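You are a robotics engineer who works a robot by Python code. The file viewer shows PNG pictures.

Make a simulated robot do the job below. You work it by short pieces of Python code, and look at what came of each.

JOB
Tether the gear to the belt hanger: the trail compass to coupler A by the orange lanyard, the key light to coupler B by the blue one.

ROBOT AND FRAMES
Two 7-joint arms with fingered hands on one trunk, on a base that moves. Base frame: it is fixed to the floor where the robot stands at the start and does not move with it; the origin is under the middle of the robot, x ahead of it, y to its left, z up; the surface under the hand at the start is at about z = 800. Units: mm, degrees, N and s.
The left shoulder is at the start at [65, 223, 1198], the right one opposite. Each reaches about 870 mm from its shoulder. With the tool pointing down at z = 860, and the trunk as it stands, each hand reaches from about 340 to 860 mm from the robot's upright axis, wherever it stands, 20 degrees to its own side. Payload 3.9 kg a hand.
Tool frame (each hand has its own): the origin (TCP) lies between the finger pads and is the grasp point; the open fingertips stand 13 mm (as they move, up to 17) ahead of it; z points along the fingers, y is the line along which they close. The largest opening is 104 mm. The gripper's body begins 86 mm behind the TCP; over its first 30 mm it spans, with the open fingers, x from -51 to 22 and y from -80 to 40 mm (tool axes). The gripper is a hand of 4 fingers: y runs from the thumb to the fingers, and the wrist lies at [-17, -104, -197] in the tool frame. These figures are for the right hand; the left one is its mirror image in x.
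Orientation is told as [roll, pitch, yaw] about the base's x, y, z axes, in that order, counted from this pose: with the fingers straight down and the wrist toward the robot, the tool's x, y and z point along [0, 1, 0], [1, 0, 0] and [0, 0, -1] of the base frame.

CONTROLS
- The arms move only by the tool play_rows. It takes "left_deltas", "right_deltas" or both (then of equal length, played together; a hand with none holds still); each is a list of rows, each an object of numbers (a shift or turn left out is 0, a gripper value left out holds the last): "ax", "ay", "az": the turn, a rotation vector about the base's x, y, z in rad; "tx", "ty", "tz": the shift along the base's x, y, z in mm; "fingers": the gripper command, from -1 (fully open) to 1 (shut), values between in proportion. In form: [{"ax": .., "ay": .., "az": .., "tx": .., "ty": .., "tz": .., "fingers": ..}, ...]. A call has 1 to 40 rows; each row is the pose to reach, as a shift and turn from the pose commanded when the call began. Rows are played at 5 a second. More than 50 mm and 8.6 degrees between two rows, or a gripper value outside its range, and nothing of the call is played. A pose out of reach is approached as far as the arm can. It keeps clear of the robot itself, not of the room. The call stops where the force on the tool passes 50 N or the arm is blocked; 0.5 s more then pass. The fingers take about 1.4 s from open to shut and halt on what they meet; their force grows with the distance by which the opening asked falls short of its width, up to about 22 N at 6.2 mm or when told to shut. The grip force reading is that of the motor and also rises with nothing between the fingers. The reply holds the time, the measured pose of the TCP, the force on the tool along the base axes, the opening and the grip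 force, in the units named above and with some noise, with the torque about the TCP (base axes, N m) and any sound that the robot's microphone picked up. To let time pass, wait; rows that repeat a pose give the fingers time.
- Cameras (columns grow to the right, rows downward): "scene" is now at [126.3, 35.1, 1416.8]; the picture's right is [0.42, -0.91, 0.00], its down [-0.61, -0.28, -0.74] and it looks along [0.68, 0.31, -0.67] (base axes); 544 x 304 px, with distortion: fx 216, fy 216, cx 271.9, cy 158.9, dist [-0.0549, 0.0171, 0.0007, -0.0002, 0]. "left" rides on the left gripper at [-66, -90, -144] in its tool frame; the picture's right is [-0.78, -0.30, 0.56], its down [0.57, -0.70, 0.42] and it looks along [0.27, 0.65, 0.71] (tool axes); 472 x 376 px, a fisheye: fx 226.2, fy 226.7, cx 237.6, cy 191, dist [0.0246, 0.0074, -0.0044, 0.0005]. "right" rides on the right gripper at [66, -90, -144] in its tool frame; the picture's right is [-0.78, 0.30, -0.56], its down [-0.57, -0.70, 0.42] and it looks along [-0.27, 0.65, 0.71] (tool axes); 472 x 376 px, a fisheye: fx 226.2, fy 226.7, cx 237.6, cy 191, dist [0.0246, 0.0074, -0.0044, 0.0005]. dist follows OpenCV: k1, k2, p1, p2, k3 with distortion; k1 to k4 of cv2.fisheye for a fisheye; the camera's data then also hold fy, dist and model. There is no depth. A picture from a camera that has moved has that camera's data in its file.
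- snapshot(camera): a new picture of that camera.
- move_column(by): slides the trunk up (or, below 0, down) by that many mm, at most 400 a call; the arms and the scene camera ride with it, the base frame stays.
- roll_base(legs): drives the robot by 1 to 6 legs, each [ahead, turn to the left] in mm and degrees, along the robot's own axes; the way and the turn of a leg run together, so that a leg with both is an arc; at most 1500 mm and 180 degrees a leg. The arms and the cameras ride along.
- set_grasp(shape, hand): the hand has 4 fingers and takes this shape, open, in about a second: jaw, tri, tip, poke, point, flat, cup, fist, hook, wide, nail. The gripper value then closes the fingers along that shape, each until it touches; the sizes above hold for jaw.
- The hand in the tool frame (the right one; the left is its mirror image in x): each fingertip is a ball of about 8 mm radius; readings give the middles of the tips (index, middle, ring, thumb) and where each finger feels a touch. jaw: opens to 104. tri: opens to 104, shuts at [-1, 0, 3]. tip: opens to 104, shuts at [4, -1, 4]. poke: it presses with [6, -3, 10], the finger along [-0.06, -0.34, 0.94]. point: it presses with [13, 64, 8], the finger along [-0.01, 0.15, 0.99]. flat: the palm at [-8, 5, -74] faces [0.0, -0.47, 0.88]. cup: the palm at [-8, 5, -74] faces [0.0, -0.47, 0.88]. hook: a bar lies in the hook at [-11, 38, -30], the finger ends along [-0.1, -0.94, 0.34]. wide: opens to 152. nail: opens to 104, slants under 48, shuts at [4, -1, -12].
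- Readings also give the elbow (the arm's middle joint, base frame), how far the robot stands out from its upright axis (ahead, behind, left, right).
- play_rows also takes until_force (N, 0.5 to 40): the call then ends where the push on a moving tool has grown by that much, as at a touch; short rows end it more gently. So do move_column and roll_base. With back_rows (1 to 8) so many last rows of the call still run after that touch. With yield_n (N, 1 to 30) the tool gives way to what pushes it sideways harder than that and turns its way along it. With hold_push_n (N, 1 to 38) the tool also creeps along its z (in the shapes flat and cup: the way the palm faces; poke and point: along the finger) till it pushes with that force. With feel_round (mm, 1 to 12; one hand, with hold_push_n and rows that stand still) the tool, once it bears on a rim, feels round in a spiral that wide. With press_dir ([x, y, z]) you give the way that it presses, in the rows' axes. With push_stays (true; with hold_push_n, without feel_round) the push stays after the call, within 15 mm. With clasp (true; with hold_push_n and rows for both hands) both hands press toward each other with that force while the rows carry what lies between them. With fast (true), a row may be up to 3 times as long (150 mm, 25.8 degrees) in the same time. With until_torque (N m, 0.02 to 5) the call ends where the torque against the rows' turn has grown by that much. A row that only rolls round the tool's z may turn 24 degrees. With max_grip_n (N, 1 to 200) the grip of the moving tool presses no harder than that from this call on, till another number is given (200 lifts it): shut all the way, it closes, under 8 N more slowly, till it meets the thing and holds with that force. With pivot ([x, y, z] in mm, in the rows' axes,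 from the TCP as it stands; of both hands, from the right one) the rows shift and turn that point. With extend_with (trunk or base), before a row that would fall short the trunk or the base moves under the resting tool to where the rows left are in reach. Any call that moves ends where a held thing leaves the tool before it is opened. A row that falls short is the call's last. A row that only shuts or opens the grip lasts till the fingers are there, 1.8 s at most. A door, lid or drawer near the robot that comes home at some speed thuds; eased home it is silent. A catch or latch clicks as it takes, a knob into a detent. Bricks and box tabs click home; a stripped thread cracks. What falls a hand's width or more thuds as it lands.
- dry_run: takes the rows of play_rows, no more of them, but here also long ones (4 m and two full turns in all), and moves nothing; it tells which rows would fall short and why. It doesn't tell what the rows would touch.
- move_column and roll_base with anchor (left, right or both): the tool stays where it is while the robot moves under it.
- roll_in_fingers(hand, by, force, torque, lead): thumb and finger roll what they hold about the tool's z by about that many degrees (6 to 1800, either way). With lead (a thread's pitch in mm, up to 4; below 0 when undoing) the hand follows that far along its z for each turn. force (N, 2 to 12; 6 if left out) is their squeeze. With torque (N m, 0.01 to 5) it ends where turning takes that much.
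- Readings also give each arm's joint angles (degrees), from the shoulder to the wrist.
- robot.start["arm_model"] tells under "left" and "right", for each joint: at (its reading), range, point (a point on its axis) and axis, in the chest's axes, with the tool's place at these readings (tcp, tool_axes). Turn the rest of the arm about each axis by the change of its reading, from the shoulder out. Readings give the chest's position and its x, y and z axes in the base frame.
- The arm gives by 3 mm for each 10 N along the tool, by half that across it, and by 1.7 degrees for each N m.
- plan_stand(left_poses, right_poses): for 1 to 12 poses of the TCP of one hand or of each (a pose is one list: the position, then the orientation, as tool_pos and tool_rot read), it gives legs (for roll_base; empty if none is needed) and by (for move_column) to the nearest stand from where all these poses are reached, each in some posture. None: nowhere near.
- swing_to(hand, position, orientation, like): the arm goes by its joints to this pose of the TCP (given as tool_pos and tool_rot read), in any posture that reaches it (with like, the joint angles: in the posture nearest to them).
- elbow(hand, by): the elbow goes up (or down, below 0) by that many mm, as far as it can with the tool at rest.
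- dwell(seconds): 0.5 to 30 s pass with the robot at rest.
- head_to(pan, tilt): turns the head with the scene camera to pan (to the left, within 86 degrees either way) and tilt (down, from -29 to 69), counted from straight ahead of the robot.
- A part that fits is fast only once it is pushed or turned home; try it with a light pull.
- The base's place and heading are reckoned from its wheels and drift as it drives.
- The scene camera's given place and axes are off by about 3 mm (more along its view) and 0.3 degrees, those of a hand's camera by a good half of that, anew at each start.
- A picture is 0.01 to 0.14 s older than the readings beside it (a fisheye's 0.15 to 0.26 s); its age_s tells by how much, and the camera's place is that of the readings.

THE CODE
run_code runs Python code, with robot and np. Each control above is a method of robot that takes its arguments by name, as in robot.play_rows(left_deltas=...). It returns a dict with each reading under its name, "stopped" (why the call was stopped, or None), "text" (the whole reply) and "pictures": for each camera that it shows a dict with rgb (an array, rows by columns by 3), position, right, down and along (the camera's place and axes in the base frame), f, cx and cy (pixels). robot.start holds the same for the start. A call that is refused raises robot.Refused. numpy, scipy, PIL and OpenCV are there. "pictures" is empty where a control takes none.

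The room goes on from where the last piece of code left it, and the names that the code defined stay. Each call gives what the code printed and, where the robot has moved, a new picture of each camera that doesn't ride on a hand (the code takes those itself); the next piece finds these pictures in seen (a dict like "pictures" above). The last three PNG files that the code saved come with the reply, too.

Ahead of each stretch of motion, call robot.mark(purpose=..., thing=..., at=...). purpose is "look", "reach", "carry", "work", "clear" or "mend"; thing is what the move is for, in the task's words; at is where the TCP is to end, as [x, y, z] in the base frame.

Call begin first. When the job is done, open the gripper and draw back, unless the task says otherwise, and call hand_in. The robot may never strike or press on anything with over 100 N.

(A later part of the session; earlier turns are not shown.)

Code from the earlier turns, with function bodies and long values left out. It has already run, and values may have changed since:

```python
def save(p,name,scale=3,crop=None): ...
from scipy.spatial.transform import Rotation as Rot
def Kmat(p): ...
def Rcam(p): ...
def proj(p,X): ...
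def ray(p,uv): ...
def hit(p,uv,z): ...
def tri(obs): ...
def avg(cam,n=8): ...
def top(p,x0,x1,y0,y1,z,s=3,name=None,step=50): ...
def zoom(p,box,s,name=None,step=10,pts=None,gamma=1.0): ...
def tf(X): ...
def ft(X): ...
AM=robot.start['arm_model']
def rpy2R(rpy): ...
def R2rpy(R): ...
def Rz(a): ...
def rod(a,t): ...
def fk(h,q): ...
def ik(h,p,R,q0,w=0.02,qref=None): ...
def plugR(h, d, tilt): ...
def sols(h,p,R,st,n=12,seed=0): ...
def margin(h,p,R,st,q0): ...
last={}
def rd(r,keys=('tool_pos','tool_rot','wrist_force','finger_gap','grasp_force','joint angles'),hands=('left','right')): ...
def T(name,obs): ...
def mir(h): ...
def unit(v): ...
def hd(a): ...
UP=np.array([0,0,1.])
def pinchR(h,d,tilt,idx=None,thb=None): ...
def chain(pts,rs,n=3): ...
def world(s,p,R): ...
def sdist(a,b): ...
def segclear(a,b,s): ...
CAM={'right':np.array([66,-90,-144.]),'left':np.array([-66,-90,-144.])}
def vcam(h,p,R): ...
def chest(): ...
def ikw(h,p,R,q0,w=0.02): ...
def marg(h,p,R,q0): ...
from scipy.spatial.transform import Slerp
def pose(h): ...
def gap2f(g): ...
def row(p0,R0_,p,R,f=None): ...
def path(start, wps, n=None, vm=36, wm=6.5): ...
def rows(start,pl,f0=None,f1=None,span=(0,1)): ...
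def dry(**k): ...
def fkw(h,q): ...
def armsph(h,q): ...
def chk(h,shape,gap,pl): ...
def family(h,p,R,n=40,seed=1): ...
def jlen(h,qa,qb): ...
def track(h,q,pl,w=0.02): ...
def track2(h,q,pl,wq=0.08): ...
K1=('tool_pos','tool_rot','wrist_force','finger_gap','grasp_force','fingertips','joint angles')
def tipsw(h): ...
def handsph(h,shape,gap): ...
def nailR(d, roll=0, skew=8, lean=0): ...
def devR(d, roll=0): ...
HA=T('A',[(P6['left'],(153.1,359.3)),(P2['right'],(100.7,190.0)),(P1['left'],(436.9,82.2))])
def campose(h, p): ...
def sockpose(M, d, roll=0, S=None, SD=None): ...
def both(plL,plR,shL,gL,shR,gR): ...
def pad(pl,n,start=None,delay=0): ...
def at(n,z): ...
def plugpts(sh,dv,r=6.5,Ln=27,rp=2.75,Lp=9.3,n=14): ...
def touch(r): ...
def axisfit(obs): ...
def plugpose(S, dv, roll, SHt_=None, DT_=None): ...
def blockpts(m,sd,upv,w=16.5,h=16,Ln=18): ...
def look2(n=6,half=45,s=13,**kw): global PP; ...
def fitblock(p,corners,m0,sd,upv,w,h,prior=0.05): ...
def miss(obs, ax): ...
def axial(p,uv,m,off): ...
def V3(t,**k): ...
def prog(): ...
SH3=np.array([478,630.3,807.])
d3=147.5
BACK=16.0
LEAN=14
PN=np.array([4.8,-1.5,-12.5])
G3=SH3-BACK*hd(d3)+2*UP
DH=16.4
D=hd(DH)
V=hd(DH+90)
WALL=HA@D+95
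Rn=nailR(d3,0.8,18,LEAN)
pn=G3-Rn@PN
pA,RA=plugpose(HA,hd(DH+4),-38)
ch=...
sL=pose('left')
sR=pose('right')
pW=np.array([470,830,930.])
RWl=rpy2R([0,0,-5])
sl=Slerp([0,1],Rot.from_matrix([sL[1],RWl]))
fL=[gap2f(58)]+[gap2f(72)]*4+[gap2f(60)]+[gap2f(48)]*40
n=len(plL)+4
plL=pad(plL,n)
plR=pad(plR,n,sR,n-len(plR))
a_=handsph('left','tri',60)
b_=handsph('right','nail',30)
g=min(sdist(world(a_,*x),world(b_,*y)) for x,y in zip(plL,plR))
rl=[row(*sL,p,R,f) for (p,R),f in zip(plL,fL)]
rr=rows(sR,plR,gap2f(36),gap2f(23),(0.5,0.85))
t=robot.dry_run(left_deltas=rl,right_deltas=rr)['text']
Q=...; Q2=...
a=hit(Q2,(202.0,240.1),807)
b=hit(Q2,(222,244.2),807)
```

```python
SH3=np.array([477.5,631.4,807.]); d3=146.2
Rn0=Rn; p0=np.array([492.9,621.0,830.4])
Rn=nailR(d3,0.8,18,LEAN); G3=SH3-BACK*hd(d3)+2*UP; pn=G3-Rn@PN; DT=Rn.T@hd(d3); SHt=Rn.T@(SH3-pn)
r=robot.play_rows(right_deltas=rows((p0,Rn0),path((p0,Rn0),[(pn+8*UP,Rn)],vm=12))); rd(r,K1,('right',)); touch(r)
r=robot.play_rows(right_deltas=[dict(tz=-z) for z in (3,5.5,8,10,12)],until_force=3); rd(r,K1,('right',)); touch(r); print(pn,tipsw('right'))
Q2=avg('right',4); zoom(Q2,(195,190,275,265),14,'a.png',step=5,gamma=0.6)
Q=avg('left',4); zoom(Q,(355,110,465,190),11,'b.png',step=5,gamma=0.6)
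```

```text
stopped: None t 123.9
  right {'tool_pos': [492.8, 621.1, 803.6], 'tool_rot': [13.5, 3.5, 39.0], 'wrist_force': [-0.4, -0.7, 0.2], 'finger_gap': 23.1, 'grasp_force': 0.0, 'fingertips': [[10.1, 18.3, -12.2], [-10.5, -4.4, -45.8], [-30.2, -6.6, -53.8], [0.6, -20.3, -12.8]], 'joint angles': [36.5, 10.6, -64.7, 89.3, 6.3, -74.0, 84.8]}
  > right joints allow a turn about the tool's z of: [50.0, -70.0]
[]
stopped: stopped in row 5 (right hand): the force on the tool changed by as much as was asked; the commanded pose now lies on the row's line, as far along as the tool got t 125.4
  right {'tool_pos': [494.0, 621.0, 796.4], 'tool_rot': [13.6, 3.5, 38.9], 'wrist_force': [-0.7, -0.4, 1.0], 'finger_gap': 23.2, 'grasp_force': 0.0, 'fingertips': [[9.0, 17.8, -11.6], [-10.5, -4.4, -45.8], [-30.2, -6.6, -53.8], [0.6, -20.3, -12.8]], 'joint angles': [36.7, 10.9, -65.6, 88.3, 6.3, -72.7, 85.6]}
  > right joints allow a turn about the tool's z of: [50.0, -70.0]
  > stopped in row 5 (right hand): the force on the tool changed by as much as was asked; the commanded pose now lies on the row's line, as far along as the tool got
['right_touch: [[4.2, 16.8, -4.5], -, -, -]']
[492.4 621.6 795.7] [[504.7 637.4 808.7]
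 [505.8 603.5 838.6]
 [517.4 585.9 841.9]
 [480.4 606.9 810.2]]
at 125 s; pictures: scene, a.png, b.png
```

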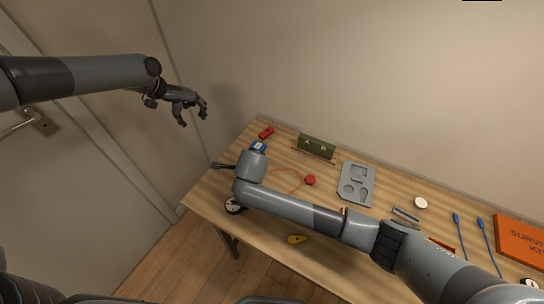

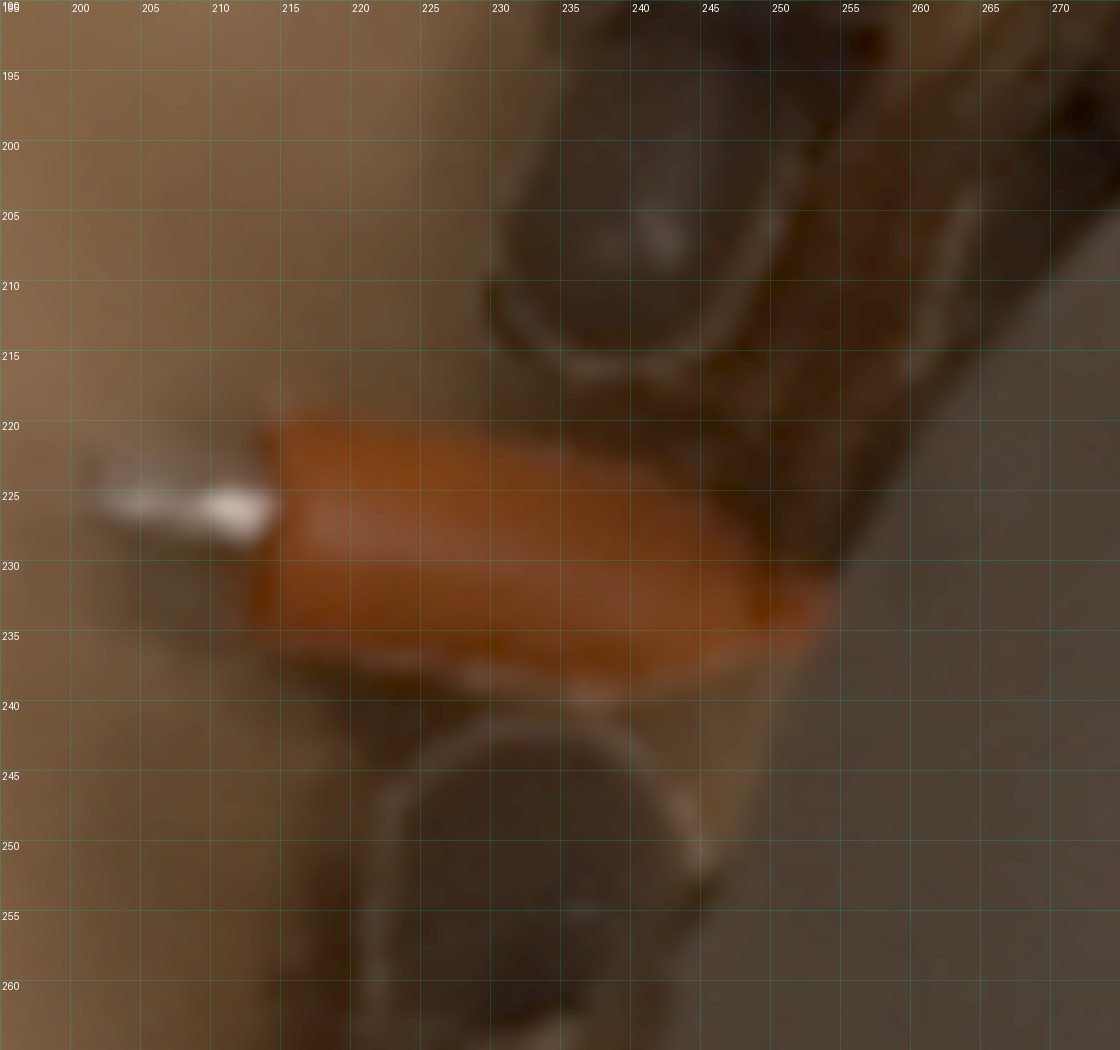

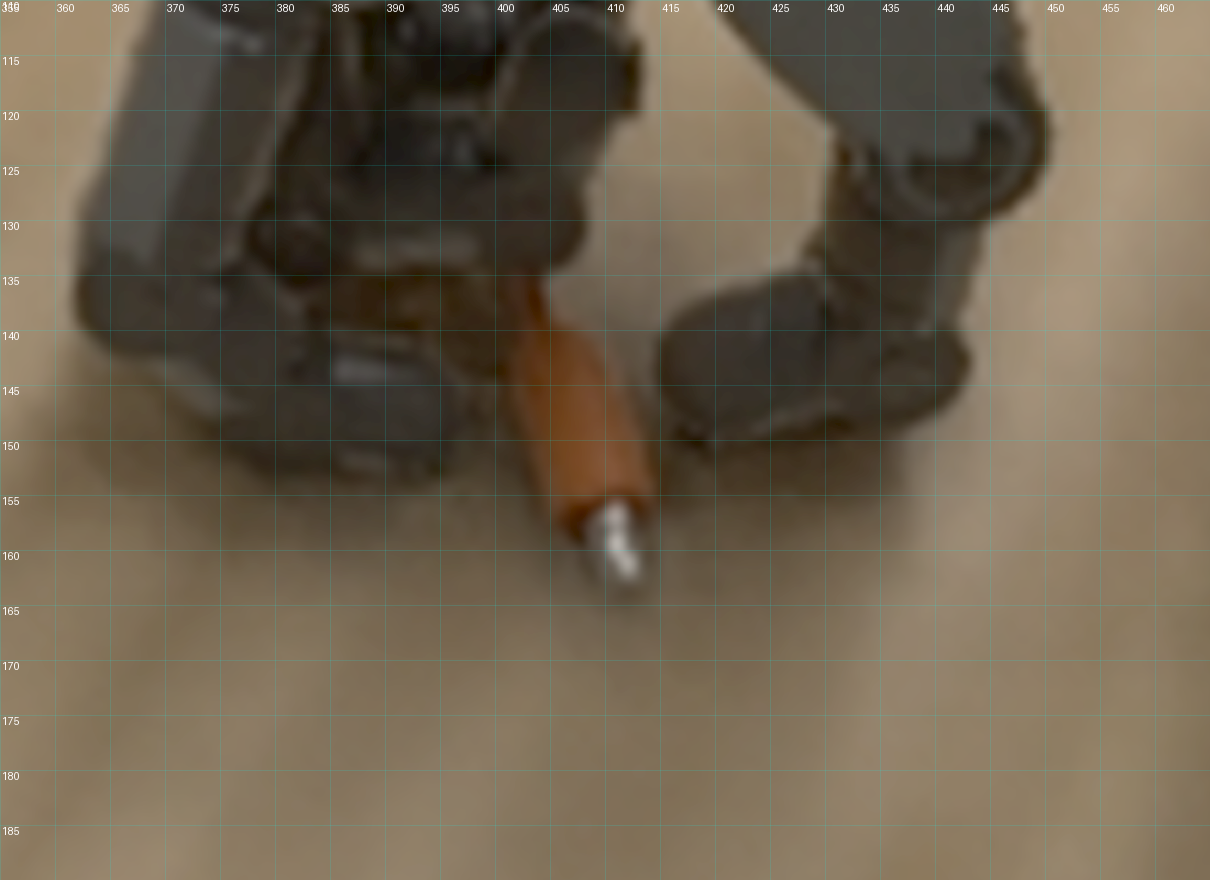

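```python
t=1.9*hd(d3)+0.6*hd(d3+90)
r=robot.play_rows(right_deltas=[V3(t+0.3*UP),V3(t)])
r=robot.play_rows(right_deltas=[dict(fingers=1)]*4,max_grip_n=5,hold_push_n=3,press_dir=[0,0,-1]); rd(r,K1,('right',)); touch(r)
Q2=avg('right',4); zoom(Q2,(195,190,275,265),14,'a.png',step=5,gamma=0.6)
if r['stopped'] is None and r['right_finger_gap']>6:
    robot.mark(purpose='carry',thing='orange lanyard to coupler A',at=(pA-28*D).round().tolist())
    r=robot.play_rows(right_deltas=[dict(tz=z) for z in (6,14,22)]); rd(r,K1,('right',)); touch(r)
    r=robot.play_rows(right_deltas=[dict(tz=z,fingers=1) for z in (5,10,15,18)],max_grip_n=12); rd(r,K1,('right',)); touch(r)
    P12={c:avg(c,5) for c in ['right','left']}
    zoom(P12['right'],(195,190,275,265),14,'b.png',step=5,gamma=0.6)
    zoom(P12['left'],(365,95,455,165),14,'c.png',step=5,gamma=0.6)
```

```text
stopped: None t 128.1
  right {'tool_pos': [492.2, 622.7, 794.9], 'tool_rot': [13.6, 3.5, 38.8], 'wrist_force': [1.0, -0.3, 2.9], 'finger_gap': 7.7, 'grasp_force': 5.1, 'fingertips': [[7.4, 8.9, -12.2], [-10.7, -3.0, -54.6], [-29.7, -5.7, -62.5], [0.3, -14.8, -13.9]], 'joint angles': [36.6, 10.6, -65.7, 88.1, 6.1, -72.7, 85.7]}
  > right joints allow a turn about the tool's z of: [50.0, -70.0]
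['left_mean force: [-0.12, -0.02, 0.19]', 'right_mean force: [0.3, -0.01, 3.03]', 'right_touch: [[5.2, 6.7, -9.5], -, -, [1.0, -8.4, -11.2]]']
stopped: None t 129.2
  right {'tool_pos': [491.5, 621.7, 815.7], 'tool_rot': [13.6, 3.6, 38.9], 'wrist_force': [0.3, 0.3, 0.2], 'finger_gap': 7.0, 'grasp_force': 3.1, 'fingertips': [[8.1, 8.1, -10.1], [-10.9, -2.8, -52.9], [-29.6, -5.6, -59.6], [0.1, -14.8, -13.0]], 'joint angles': [37.3, 10.8, -64.2, 90.9, 7.1, -75.8, 84.6]}
  > right joints allow a turn about the tool's z of: [50.0, -70.0]
['right_touch: [[6.2, 2.8, -10.4], -, -, [2.0, -9.1, -11.8]]']
stopped: None t 130.2
  right {'tool_pos': [491.6, 622.3, 833.5], 'tool_rot': [13.7, 3.6, 38.9], 'wrist_force': [0.2, -0.1, 0.8], 'finger_gap': 5.2, 'grasp_force': 5.4, 'fingertips': [[8.4, 8.2, -11.2], [-11.4, -2.1, -55.9], [-30.0, -4.9, -62.4], [0.1, -14.8, -13.0]], 'joint angles': [38.0, 10.8, -62.9, 92.9, 8.0, -78.2, 83.7]}
  > right joints allow a turn about the tool's z of: [50.0, -80.0]
['right_touch: [[6.0, 3.0, -9.9], -, -, [2.8, -9.1, -11.1]]']
at 130 s; pictures: scene, a.png, b.png, c.png
```

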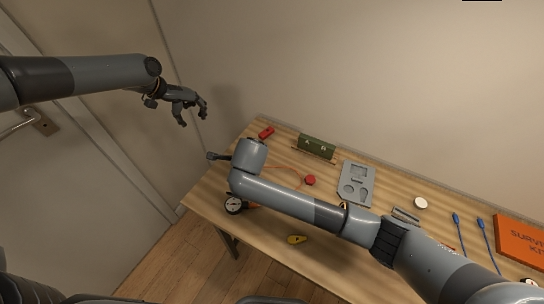

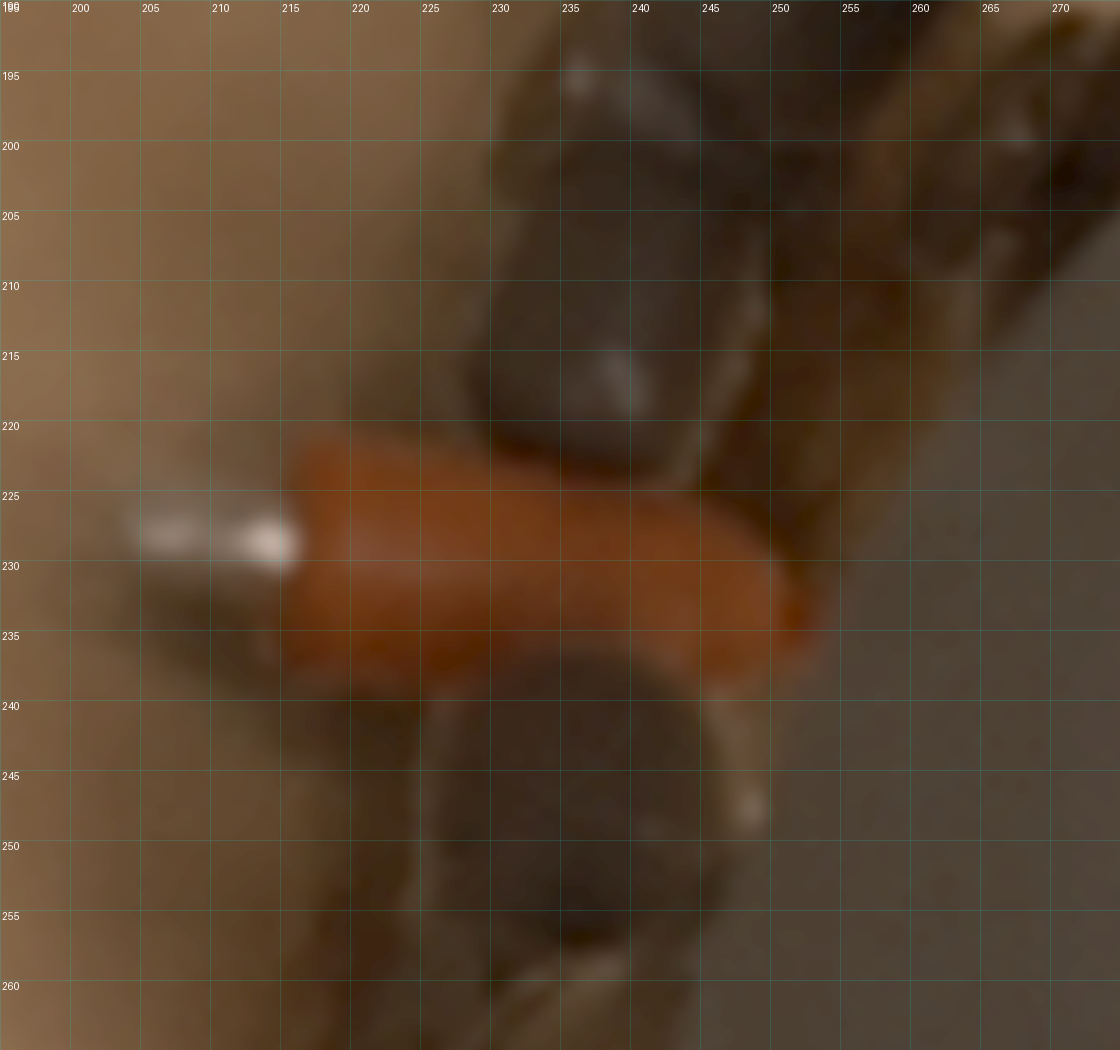

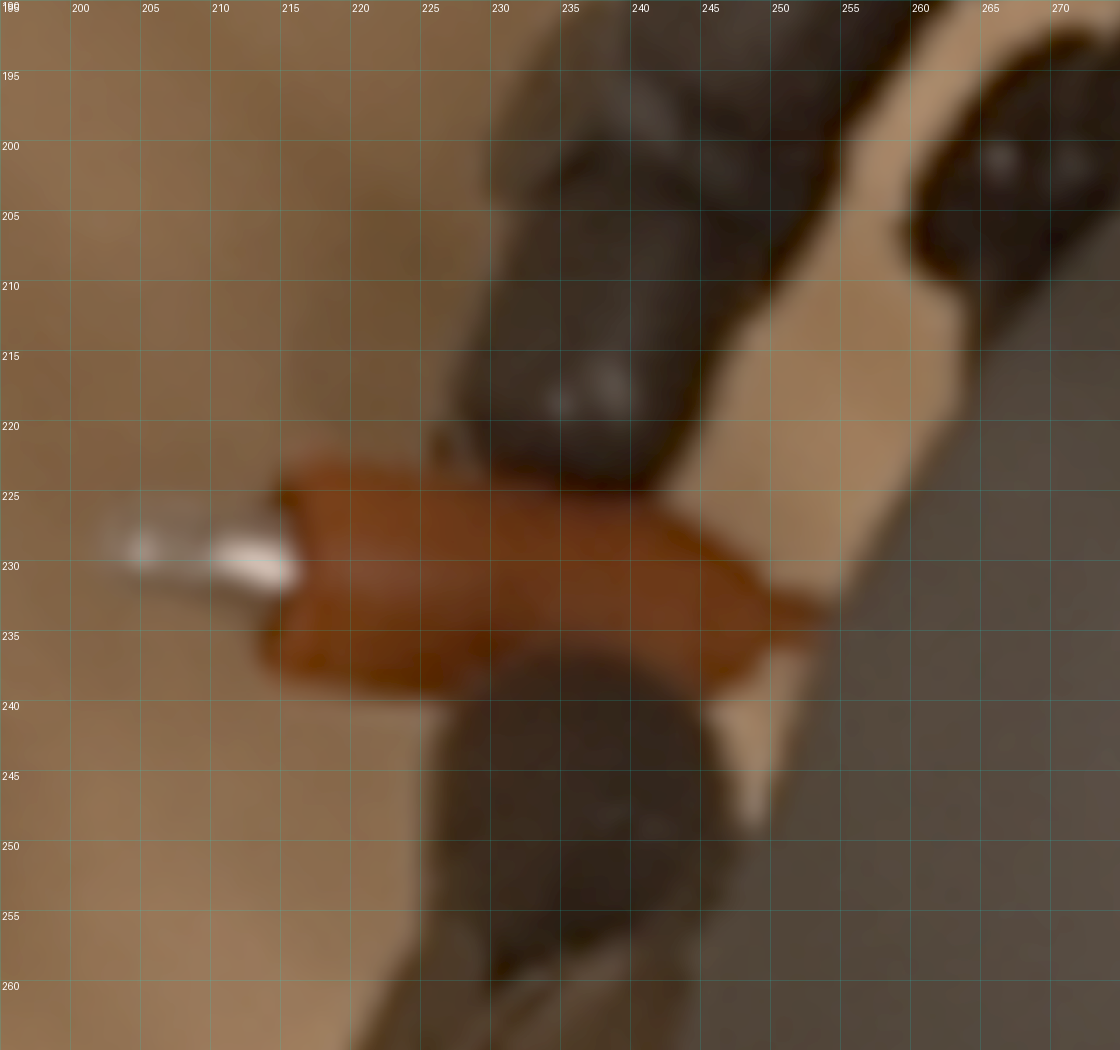

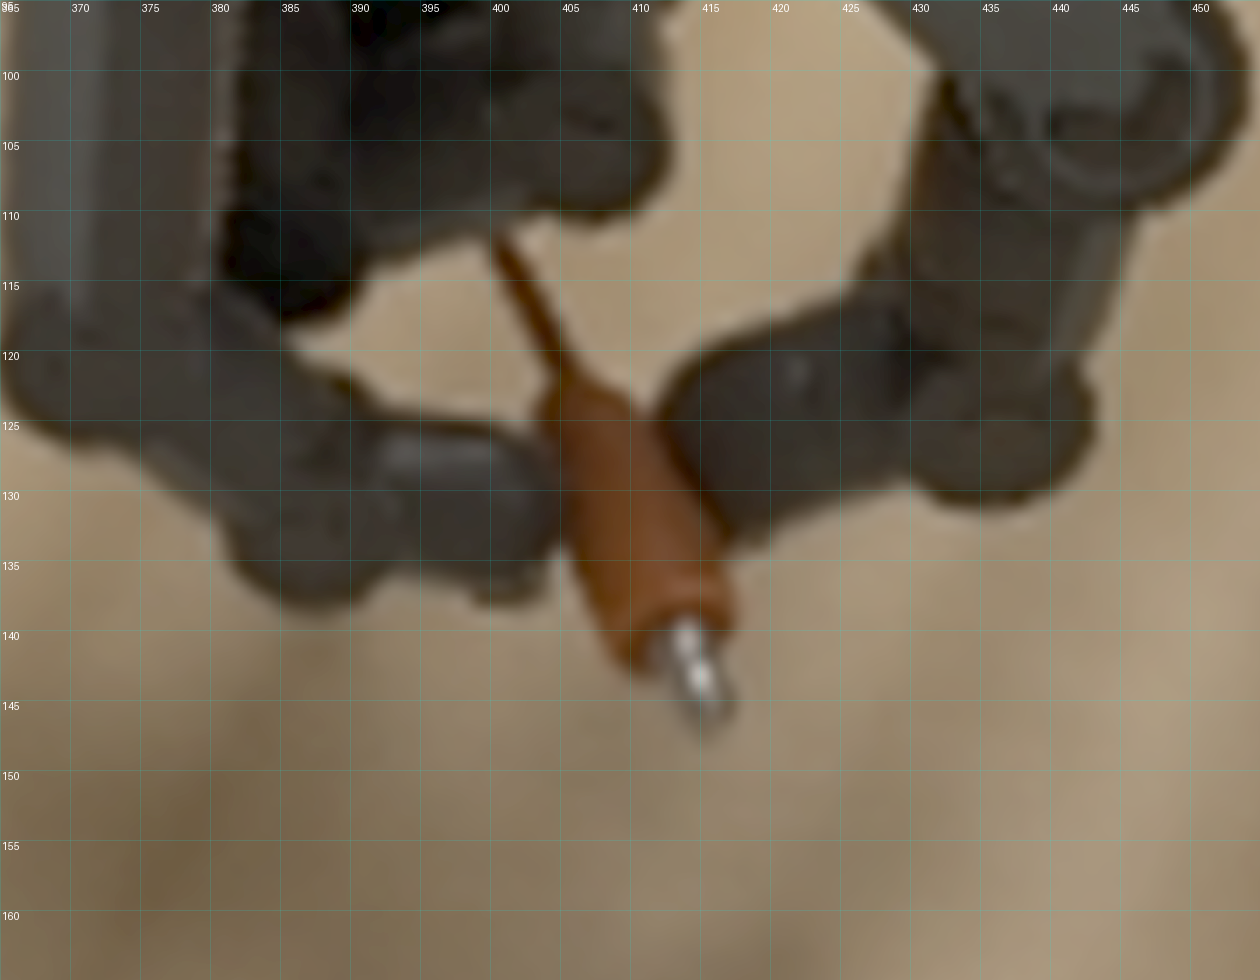

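```python
Rr,L=P12['right'],P12['left']; p_,R_=campose('right',Rr); print(p_,R2rpy(R_))
v,ang=axisfit([(Rr,[(203.5,228.9),(215,230.7),(236,233.2),(250,234.9)]),(L,[(415.5,145.2),(413.4,139.8),(409.8,130.5),(406.3,123)])]); v*=np.sign(v@hd(d3)); print(v*100,ang,np.degrees(np.arctan2(v[1],v[0])),R_.T@v*100,DT*100)
sh=T('sh',[(Rr,(215,230.7)),(L,(413.4,139.8))]); tp=T('tip',[(Rr,(203.5,228.9)),(L,(415.5,145.2))]); print(R_.T@(sh-p_),R_.T@(tp-p_),SHt)
```

```text
[491.7 624.4 833.9] [13.8  3.5 38.9]
[-85.2  52.3  -3.2] 38.65348024011754 148.46668414514235 [ 90.2 -33.2  27.6] [ 92.3 -30.   24.2]
sh [475.6 632.2 842.8] [[0.19, -0.1], [0.09, 0.1]]
tip [468.4 636.7 843.4] [[0.67, -0.38], [0.35, 0.37]]
[17.7 -8.2 -4.3] [ 25.7 -11.   -2.8] [19.1 -6.2 -6.7]
at 130 s; pictures: none, as the robot has not moved
```

```python
DT=unit([0.905,-0.33,0.268]); SHt=np.array([18.4,-8.2,-5.6]); ROLL=-36; YAWM=3
sR=(np.array([491.6,622.3,833.6]),pose('right')[1]); sL=pose('left')
pA,RA=plugpose(HA,hd(DH+YAWM),ROLL)
pm,Rm=plugpose(np.array([600,625,885.]),hd(85),-32); pb,Rb=plugpose(HA-68*D+14*UP,hd(DH+16),ROLL)
plR=path(sR,[(sR[0]+[10,0,20],Slerp([0,1],Rot.from_matrix([sR[1],Rm]))(0.12).as_matrix()),(pm,Rm),(pb,Rb),(pA-30*D,RA)],vm=28,wm=6.5)
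pO=np.array([672,712,885.]); RO=rpy2R([0,0,-45])
plL=path(sL,[(pO,RO)],vm=28); n=len(plR)+4; plR=pad(plR,n); plL=pad(plL,n,sL,n-len(plL))
both(plL,plR,'tri',48,'nail',8); chk('right','nail',8,plR+[(pA,RA)]); chk('left','tri',48,plL[-3:])
cL=vcam('left',pO,RO); print(proj(cL,HA),segclear(HA-20*D,cL['position'],world(handsph('right','nail',8),pA-30*D,RA)),segclear(HA,cL['position'],world(handsph('right','nail',8),pA-30*D,RA)))
rl=rows(sL,plL); rr=rows(sR,plR,None,1)
t=robot.dry_run(left_deltas=rl,right_deltas=rr)['text']; print(n,t[:300])
```

```text
hand gap [151, 141, 133, 130, 132, 138, 140, 140, 144, 152, 163, 176, 191, 208, 228, 250, 267, 274, 273, 262, 246, 223, 200, 179, 164, 151, 141, 137]
[  76.    15.6  -45.1   20.8   95.3  -74.6  -77.1    5.6  334.7  576.1 1155.6] 
 [  28.4   -6.5  -17.3   82.9    4.7 -108.1  165.6    0.   474.8  201.2  955.9]
right lowest [840, 850, 855, 859, 862, 865, 867, 869, 871, 871, 871, 871, 870, 868, 865, 861, 856, 850, 844, 838, 833, 826, 821, 819, 819, 819, 819, 819, 819] 
  wall gap [226, 221, 214, 204, 192, 182, 171, 161, 150, 141, 133, 127, 117, 111, 107, 105, 104, 104, 103, 100, 95, 83, 72, 66, 66, 66, 66, 66, 36]
left lowest [878, 875, 873] 
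  wall gap [50, 39, 33]
[[278.4 113.8]] 15.859683215809994 33.26711379711496
28 left hand would fall short: row 27, 28 (row 27: the arm is stretched; short by 6.0 mm and 1.0 degrees; the last pose is in reach with the trunk moved by -50.0 mm; with extend_with the robot looks for a place from which the rows are in reach)
left fingertips at the last pose, as now bent (base frame)
at 130 s; pictures: scene
```

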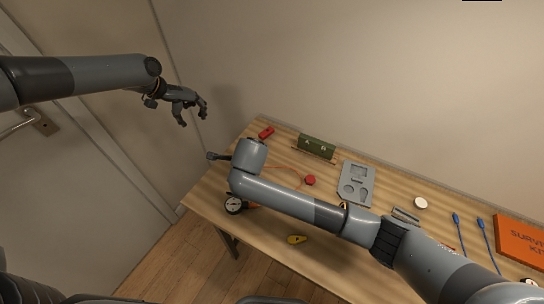

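```python
def observer(hole,pR,RR,q0,shape='tri',gap=48,N=6000,psi=(-75,-15),extra=None):
    rng=np.random.default_rng(1); sr=world(handsph('right','nail',8),pR,RR); sl_=handsph('left',shape,gap); c,A=chest(); sh=c+A@np.array([64,222,0.]); out=[]
    for i in range(N):
        az=rng.uniform(20,50); el=rng.uniform(15,45); dist=rng.uniform(190,300)
        cam=hole+dist*(np.cos(np.radians(el))*(-np.sin(np.radians(az))*D+np.cos(np.radians(az))*V)+np.sin(np.radians(el))*UP)
        R=Rot.from_rotvec(np.r_[rng.uniform(-30,30,2),0],degrees=True).as_matrix()@rpy2R([0,0,rng.uniform(*psi)])
        p=cam-R@CAM['left']; w=world(sl_,p,R)
        if (w[:,2]-w[:,3]).min()<865 or (w[:,:3]@D+w[:,3]).max()>WALL-45: continue
        if np.linalg.norm(p+R@[17,-104,-197]-sh)>600: continue
        uv=proj(vcam('left',p,R),hole)[0]
        if not(50<uv[1]<330 and np.hypot(uv[0]-238,uv[1]-191)<170): continue
        if sdist(w,sr)<45 or segclear(hole,cam+unit(hole-cam)*40,w)<25: continue
        cl=segclear(hole-20*D,cam,sr)
        if cl<10: continue
        out.append((dist,az,el,cl,p,R,uv))
    out.sort(key=lambda c:c[0]+1.5*c[2]); return out
cand=observer(HA,pA-30*D,RA,None)
for c in cand[:10]: print(np.round(c[:4]),c[4],R2rpy(c[5]),c[6],marg('left',c[4],c[5],last['left_joint angles'])[0])
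```

```text
[271.  41.  31.  10.] [684.3 672.7 892.8] [ 20.4 -15.9 -39.8] [313.5 132.4] [ 49.9  37.8 -46.6  79.2  88.1 -42.1 -57.4]
[276.  41.  31.  11.] [686.5 654.7 906.3] [  2.2 -32.2 -29.3] [339.5 194.3] [ 41.7  25.5 -23.4  71.6  93.  -54.7 -60.3]
[279.  40.  32.  11.] [682.5 700.6 906.7] [ 37.6   1.4 -46.6] [277.1  82.3] [ 57.7  45.  -62.6  86.6  70.2 -35.2 -50.8]
[287.  39.  27.  11.] [663.7 743.8 891.7] [ 29.  -12.2 -29.1] [325.3  54.1] [ 53.   47.8 -60.6  84.   69.8 -25.8 -34. ]
[285.  38.  32.  11.] [685.5 687.7 908.4] [ 30.3  -8.4 -48.6] [300.7 112.5] [ 52.5  39.7 -48.7  80.7  85.5 -43.2 -65.5]
[275.  43.  39.  10.] [667.  657.4 883.4] [  5.9  -6.4 -33.5] [289.3 142.5] [ 56.5  36.4 -51.7  74.9  87.6 -53.4 -42.3]
[274.  41.  42.  11.] [674.8 647.9 888.8] [ 16.7   7.1 -54.9] [248.8 142.8] [ 64.3  34.1 -59.6  73.3  86.6 -59.5 -59.9]
[292.  37.  33.  12.] [678.3 633.7 917.5] [ 23.8 -16.2 -63.8] [294.7 186.9] [ 49.4  28.5 -31.4  72.2  94.5 -66.5 -83.7]
[285.  41.  38.  11.] [668.9 695.7 900.4] [ 24.7   4.3 -40.7] [276.6  92.6] [ 60.5  41.7 -60.7  82.   74.5 -48.  -44. ]
[285.  43.  39.  10.] [651.7 688.6 885.5] [  3.9  -7.  -18.9] [320.4 119.9] [ 55.2  42.9 -55.4  80.9  81.2 -45.8 -23.6]
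at 130 s; pictures: none, as the robot has not moved
```

```python
pO,RO=cand[0][4],cand[0][5]
plL=path(sL,[(pO,RO)],vm=28); plL=pad(plL,n,sL,n-len(plL))
both(plL,plR,'tri',48,'nail',8); chk('left','tri',48,plL[-4:])
rl=rows(sL,plL); t=robot.dry_run(left_deltas=rl,right_deltas=rr)['text']; print(t[:100])
def look3(hole,n=8,half=35,s=16):
    global PP
    PP={c:avg(c,n) for c in ['right','left']}
    p_,R_=campose('right',PP['right']); pts=np.r_[plugpts(p_+R_@SHt,R_@DT),[hole]]
    for c,f in (('right','a.png'),('left','b.png')):
        u,v=proj(PP[c],(hole+p_+R_@SHt)/2)[0].round(); zoom(PP[c],(u-half,v-half*0.8,u+half,v+half*0.8),s,f,step=5,gamma=0.6,pts=pts)
    zoom(PP['right'],(0,0,472,376),3,'c.png',step=20,gamma=0.7)
if 'every row' in t:
    r=robot.play_rows(left_deltas=rl,right_deltas=rr); rd(r,K1); touch(r); print(pA-30*D,R2rpy(RA))
    look3(HA)
```

```text
hand gap [151, 141, 133, 130, 132, 138, 140, 140, 144, 152, 163, 176, 191, 208, 228, 250, 259, 258, 248, 234, 216, 191, 166, 143, 124, 106, 96, 91]
[  63.4   45.8  -68.1   79.1  108.2  -29.5  -60.7    0.   198.7  663.9 1136.7] 
 [  28.4   -6.5  -17.3   82.9    4.7 -108.1  165.6    0.   474.8  201.2  955.9]
left lowest [881, 877, 874, 873] 
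  wall gap [79, 65, 56, 52]
every row is in reach
left fingertips at the last pose, as now bent (base frame): [[704.0, 645.0, 89
stopped: None t 136.4
  left {'tool_pos': [682.1, 672.8, 892.9], 'tool_rot': [20.6, -15.9, -39.7], 'wrist_force': [0.6, 0.2, -0.3], 'finger_gap': 47.6, 'grasp_force': 0.1, 'fingertips': [[-9.8, 32.2, 4.2], [10.9, 31.3, 3.8], [30.3, -6.8, -54.0], [0.8, -32.7, 2.5]], 'joint angles': [73.1, 47.3, -82.0, 77.6, 126.0, -23.4, -69.2]}
  right {'tool_pos': [671.0, 528.8, 825.5], 'tool_rot': [0.0, 38.8, -95.9], 'wrist_force': [-0.5, 0.1, -0.4], 'finger_gap': 5.7, 'grasp_force': 5.3, 'fingertips': [[8.4, 8.2, -11.2], [-10.7, -2.4, -56.7], [-30.0, -4.9, -62.4], [1.1, -15.2, -13.0]], 'joint angles': [29.7, 1.3, -24.2, 84.7, 15.3, -107.2, 172.6]}
  > left joints allow a turn about the tool's z of: [70.0, -40.0]
  > right joints allow a turn about the tool's z of: [10.0, -160.0]
['right_touch: [[5.9, 2.8, -11.7], -, -, [3.1, -9.2, -10.5]]']
[670.6 529.1 825.1] [  0.2  38.8 -95.7]
at 136 s; pictures: scene, a.png, b.png, c.png
```

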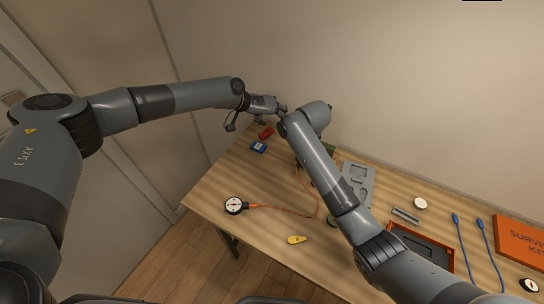

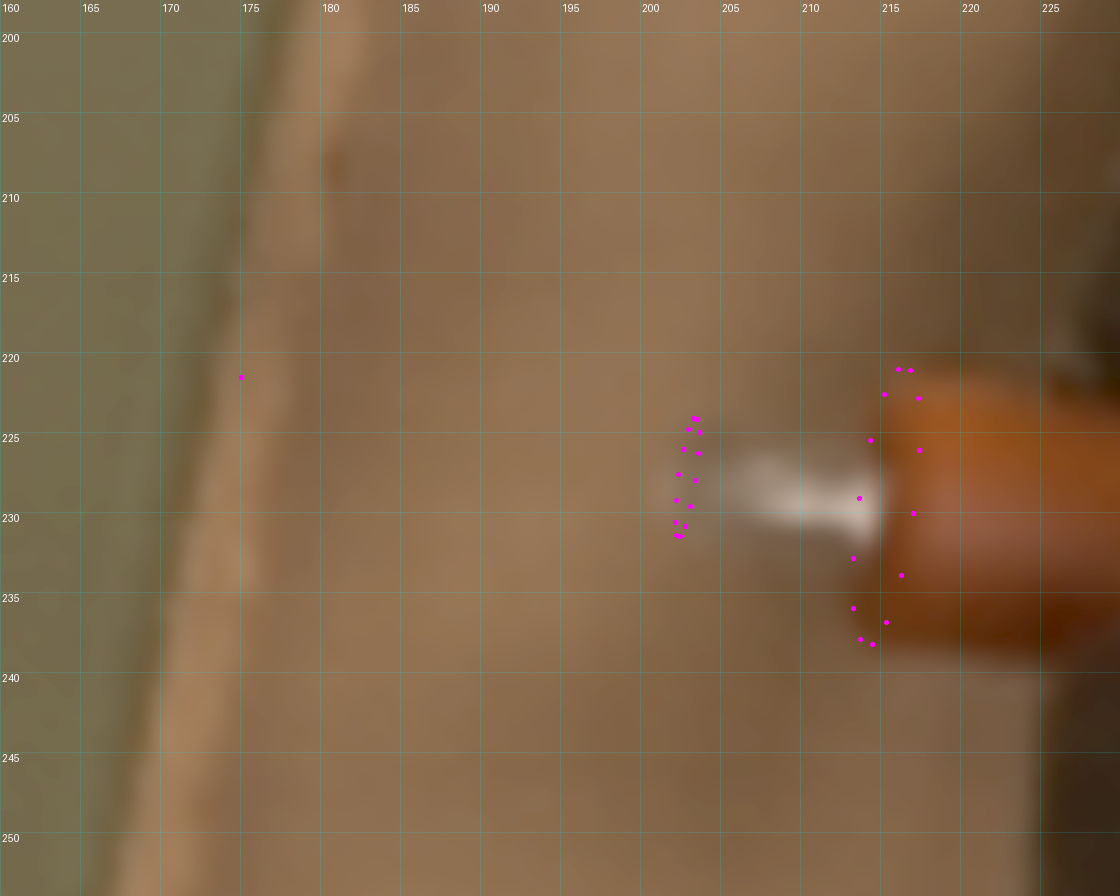

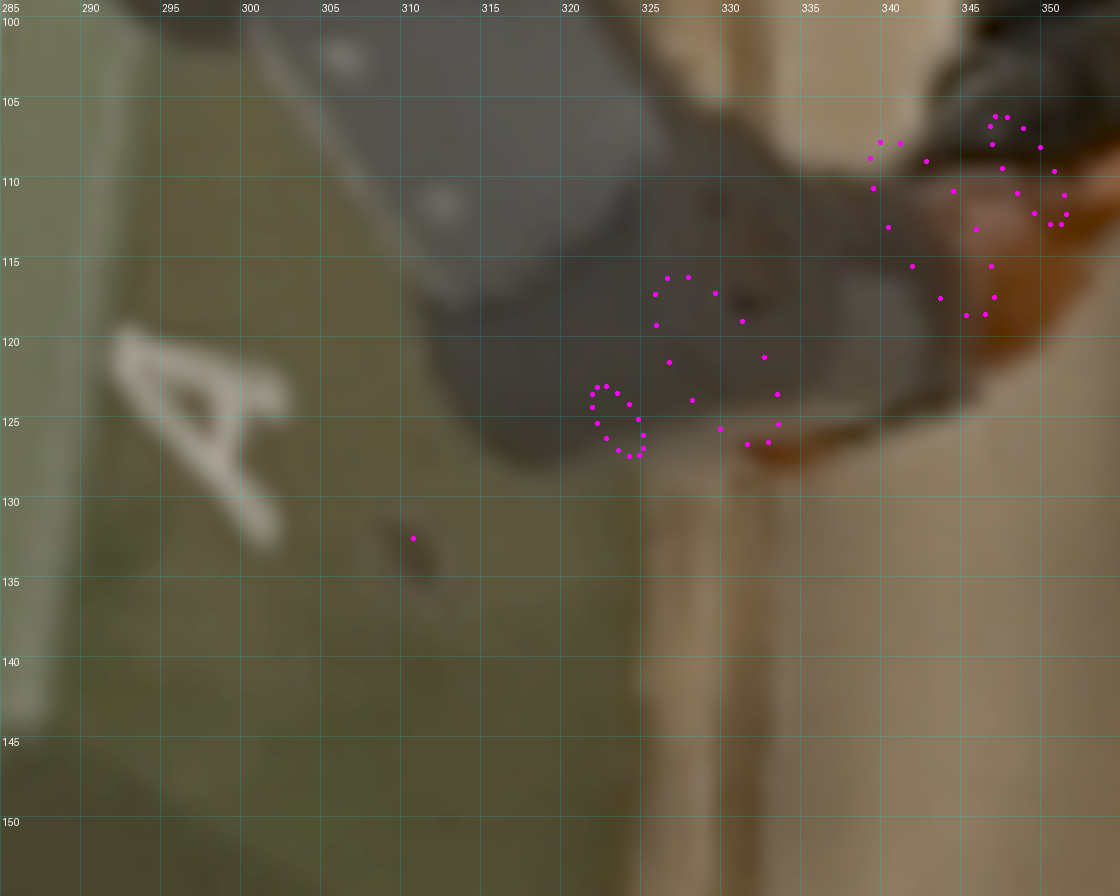

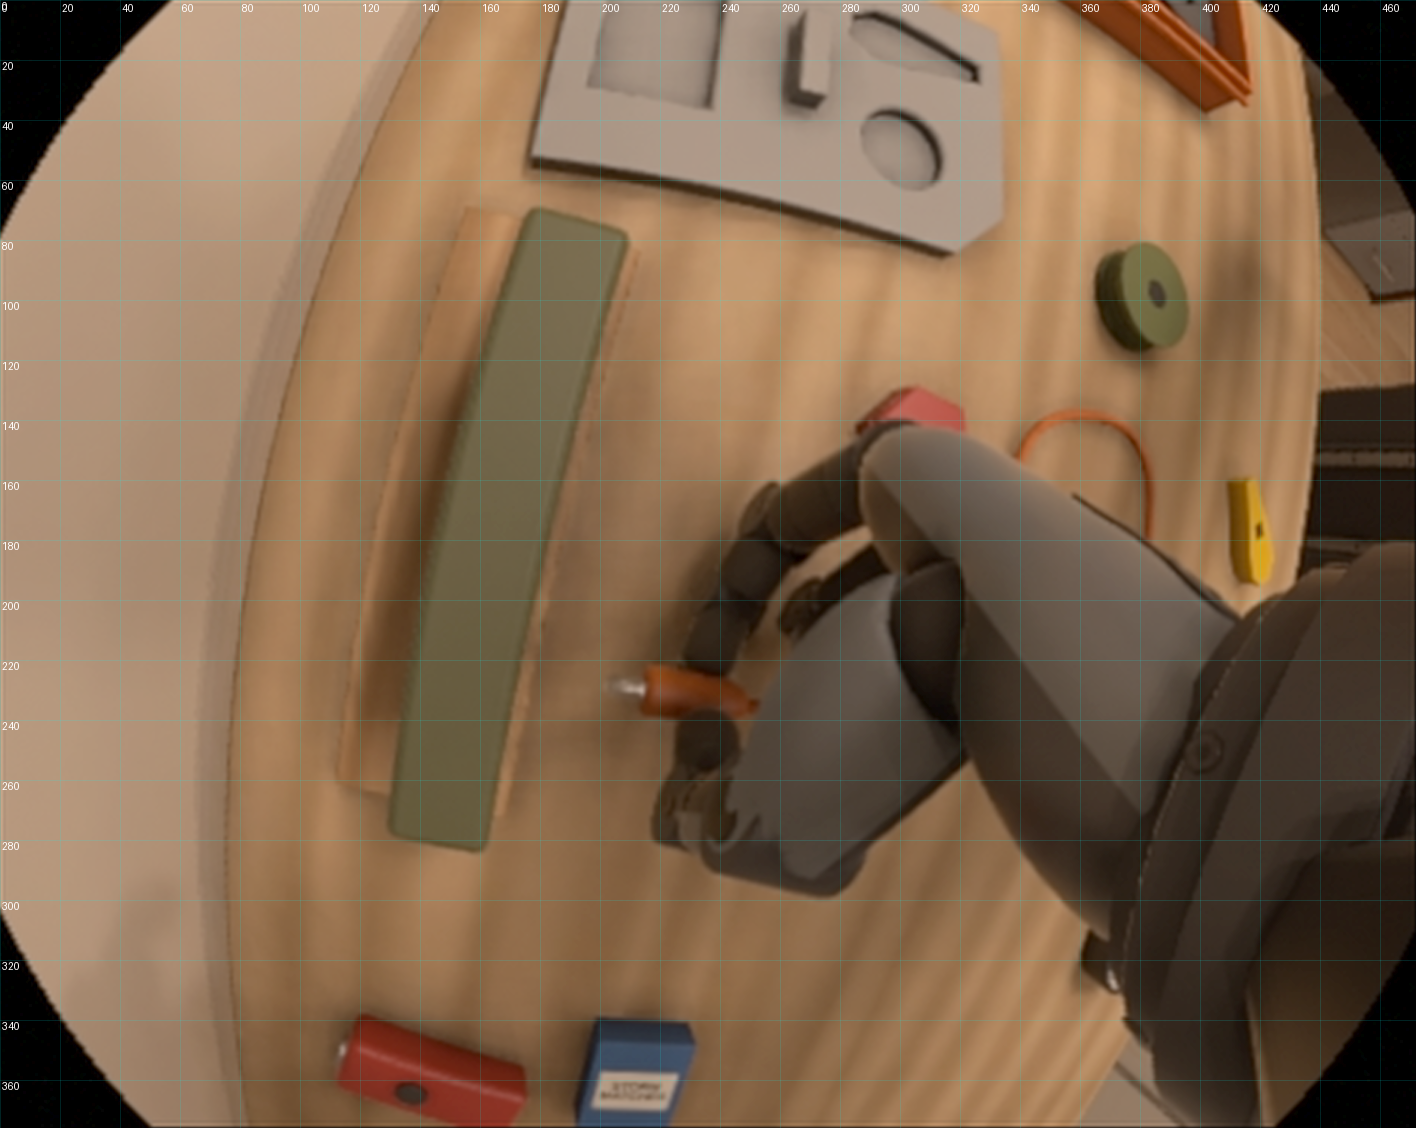

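```python
Rr=PP['right']; L=PP['left']
zoom(Rr,(120,255,180,295),18,'a.png',step=5,gamma=0.8); zoom(Rr,(160,58,220,98),18,'b.png',step=5,gamma=0.8)
zoom(L,(250,20,400,200),7,'c.png',step=10,gamma=0.6)
```

```text
at 136 s; pictures: a.png, b.png, c.png
```

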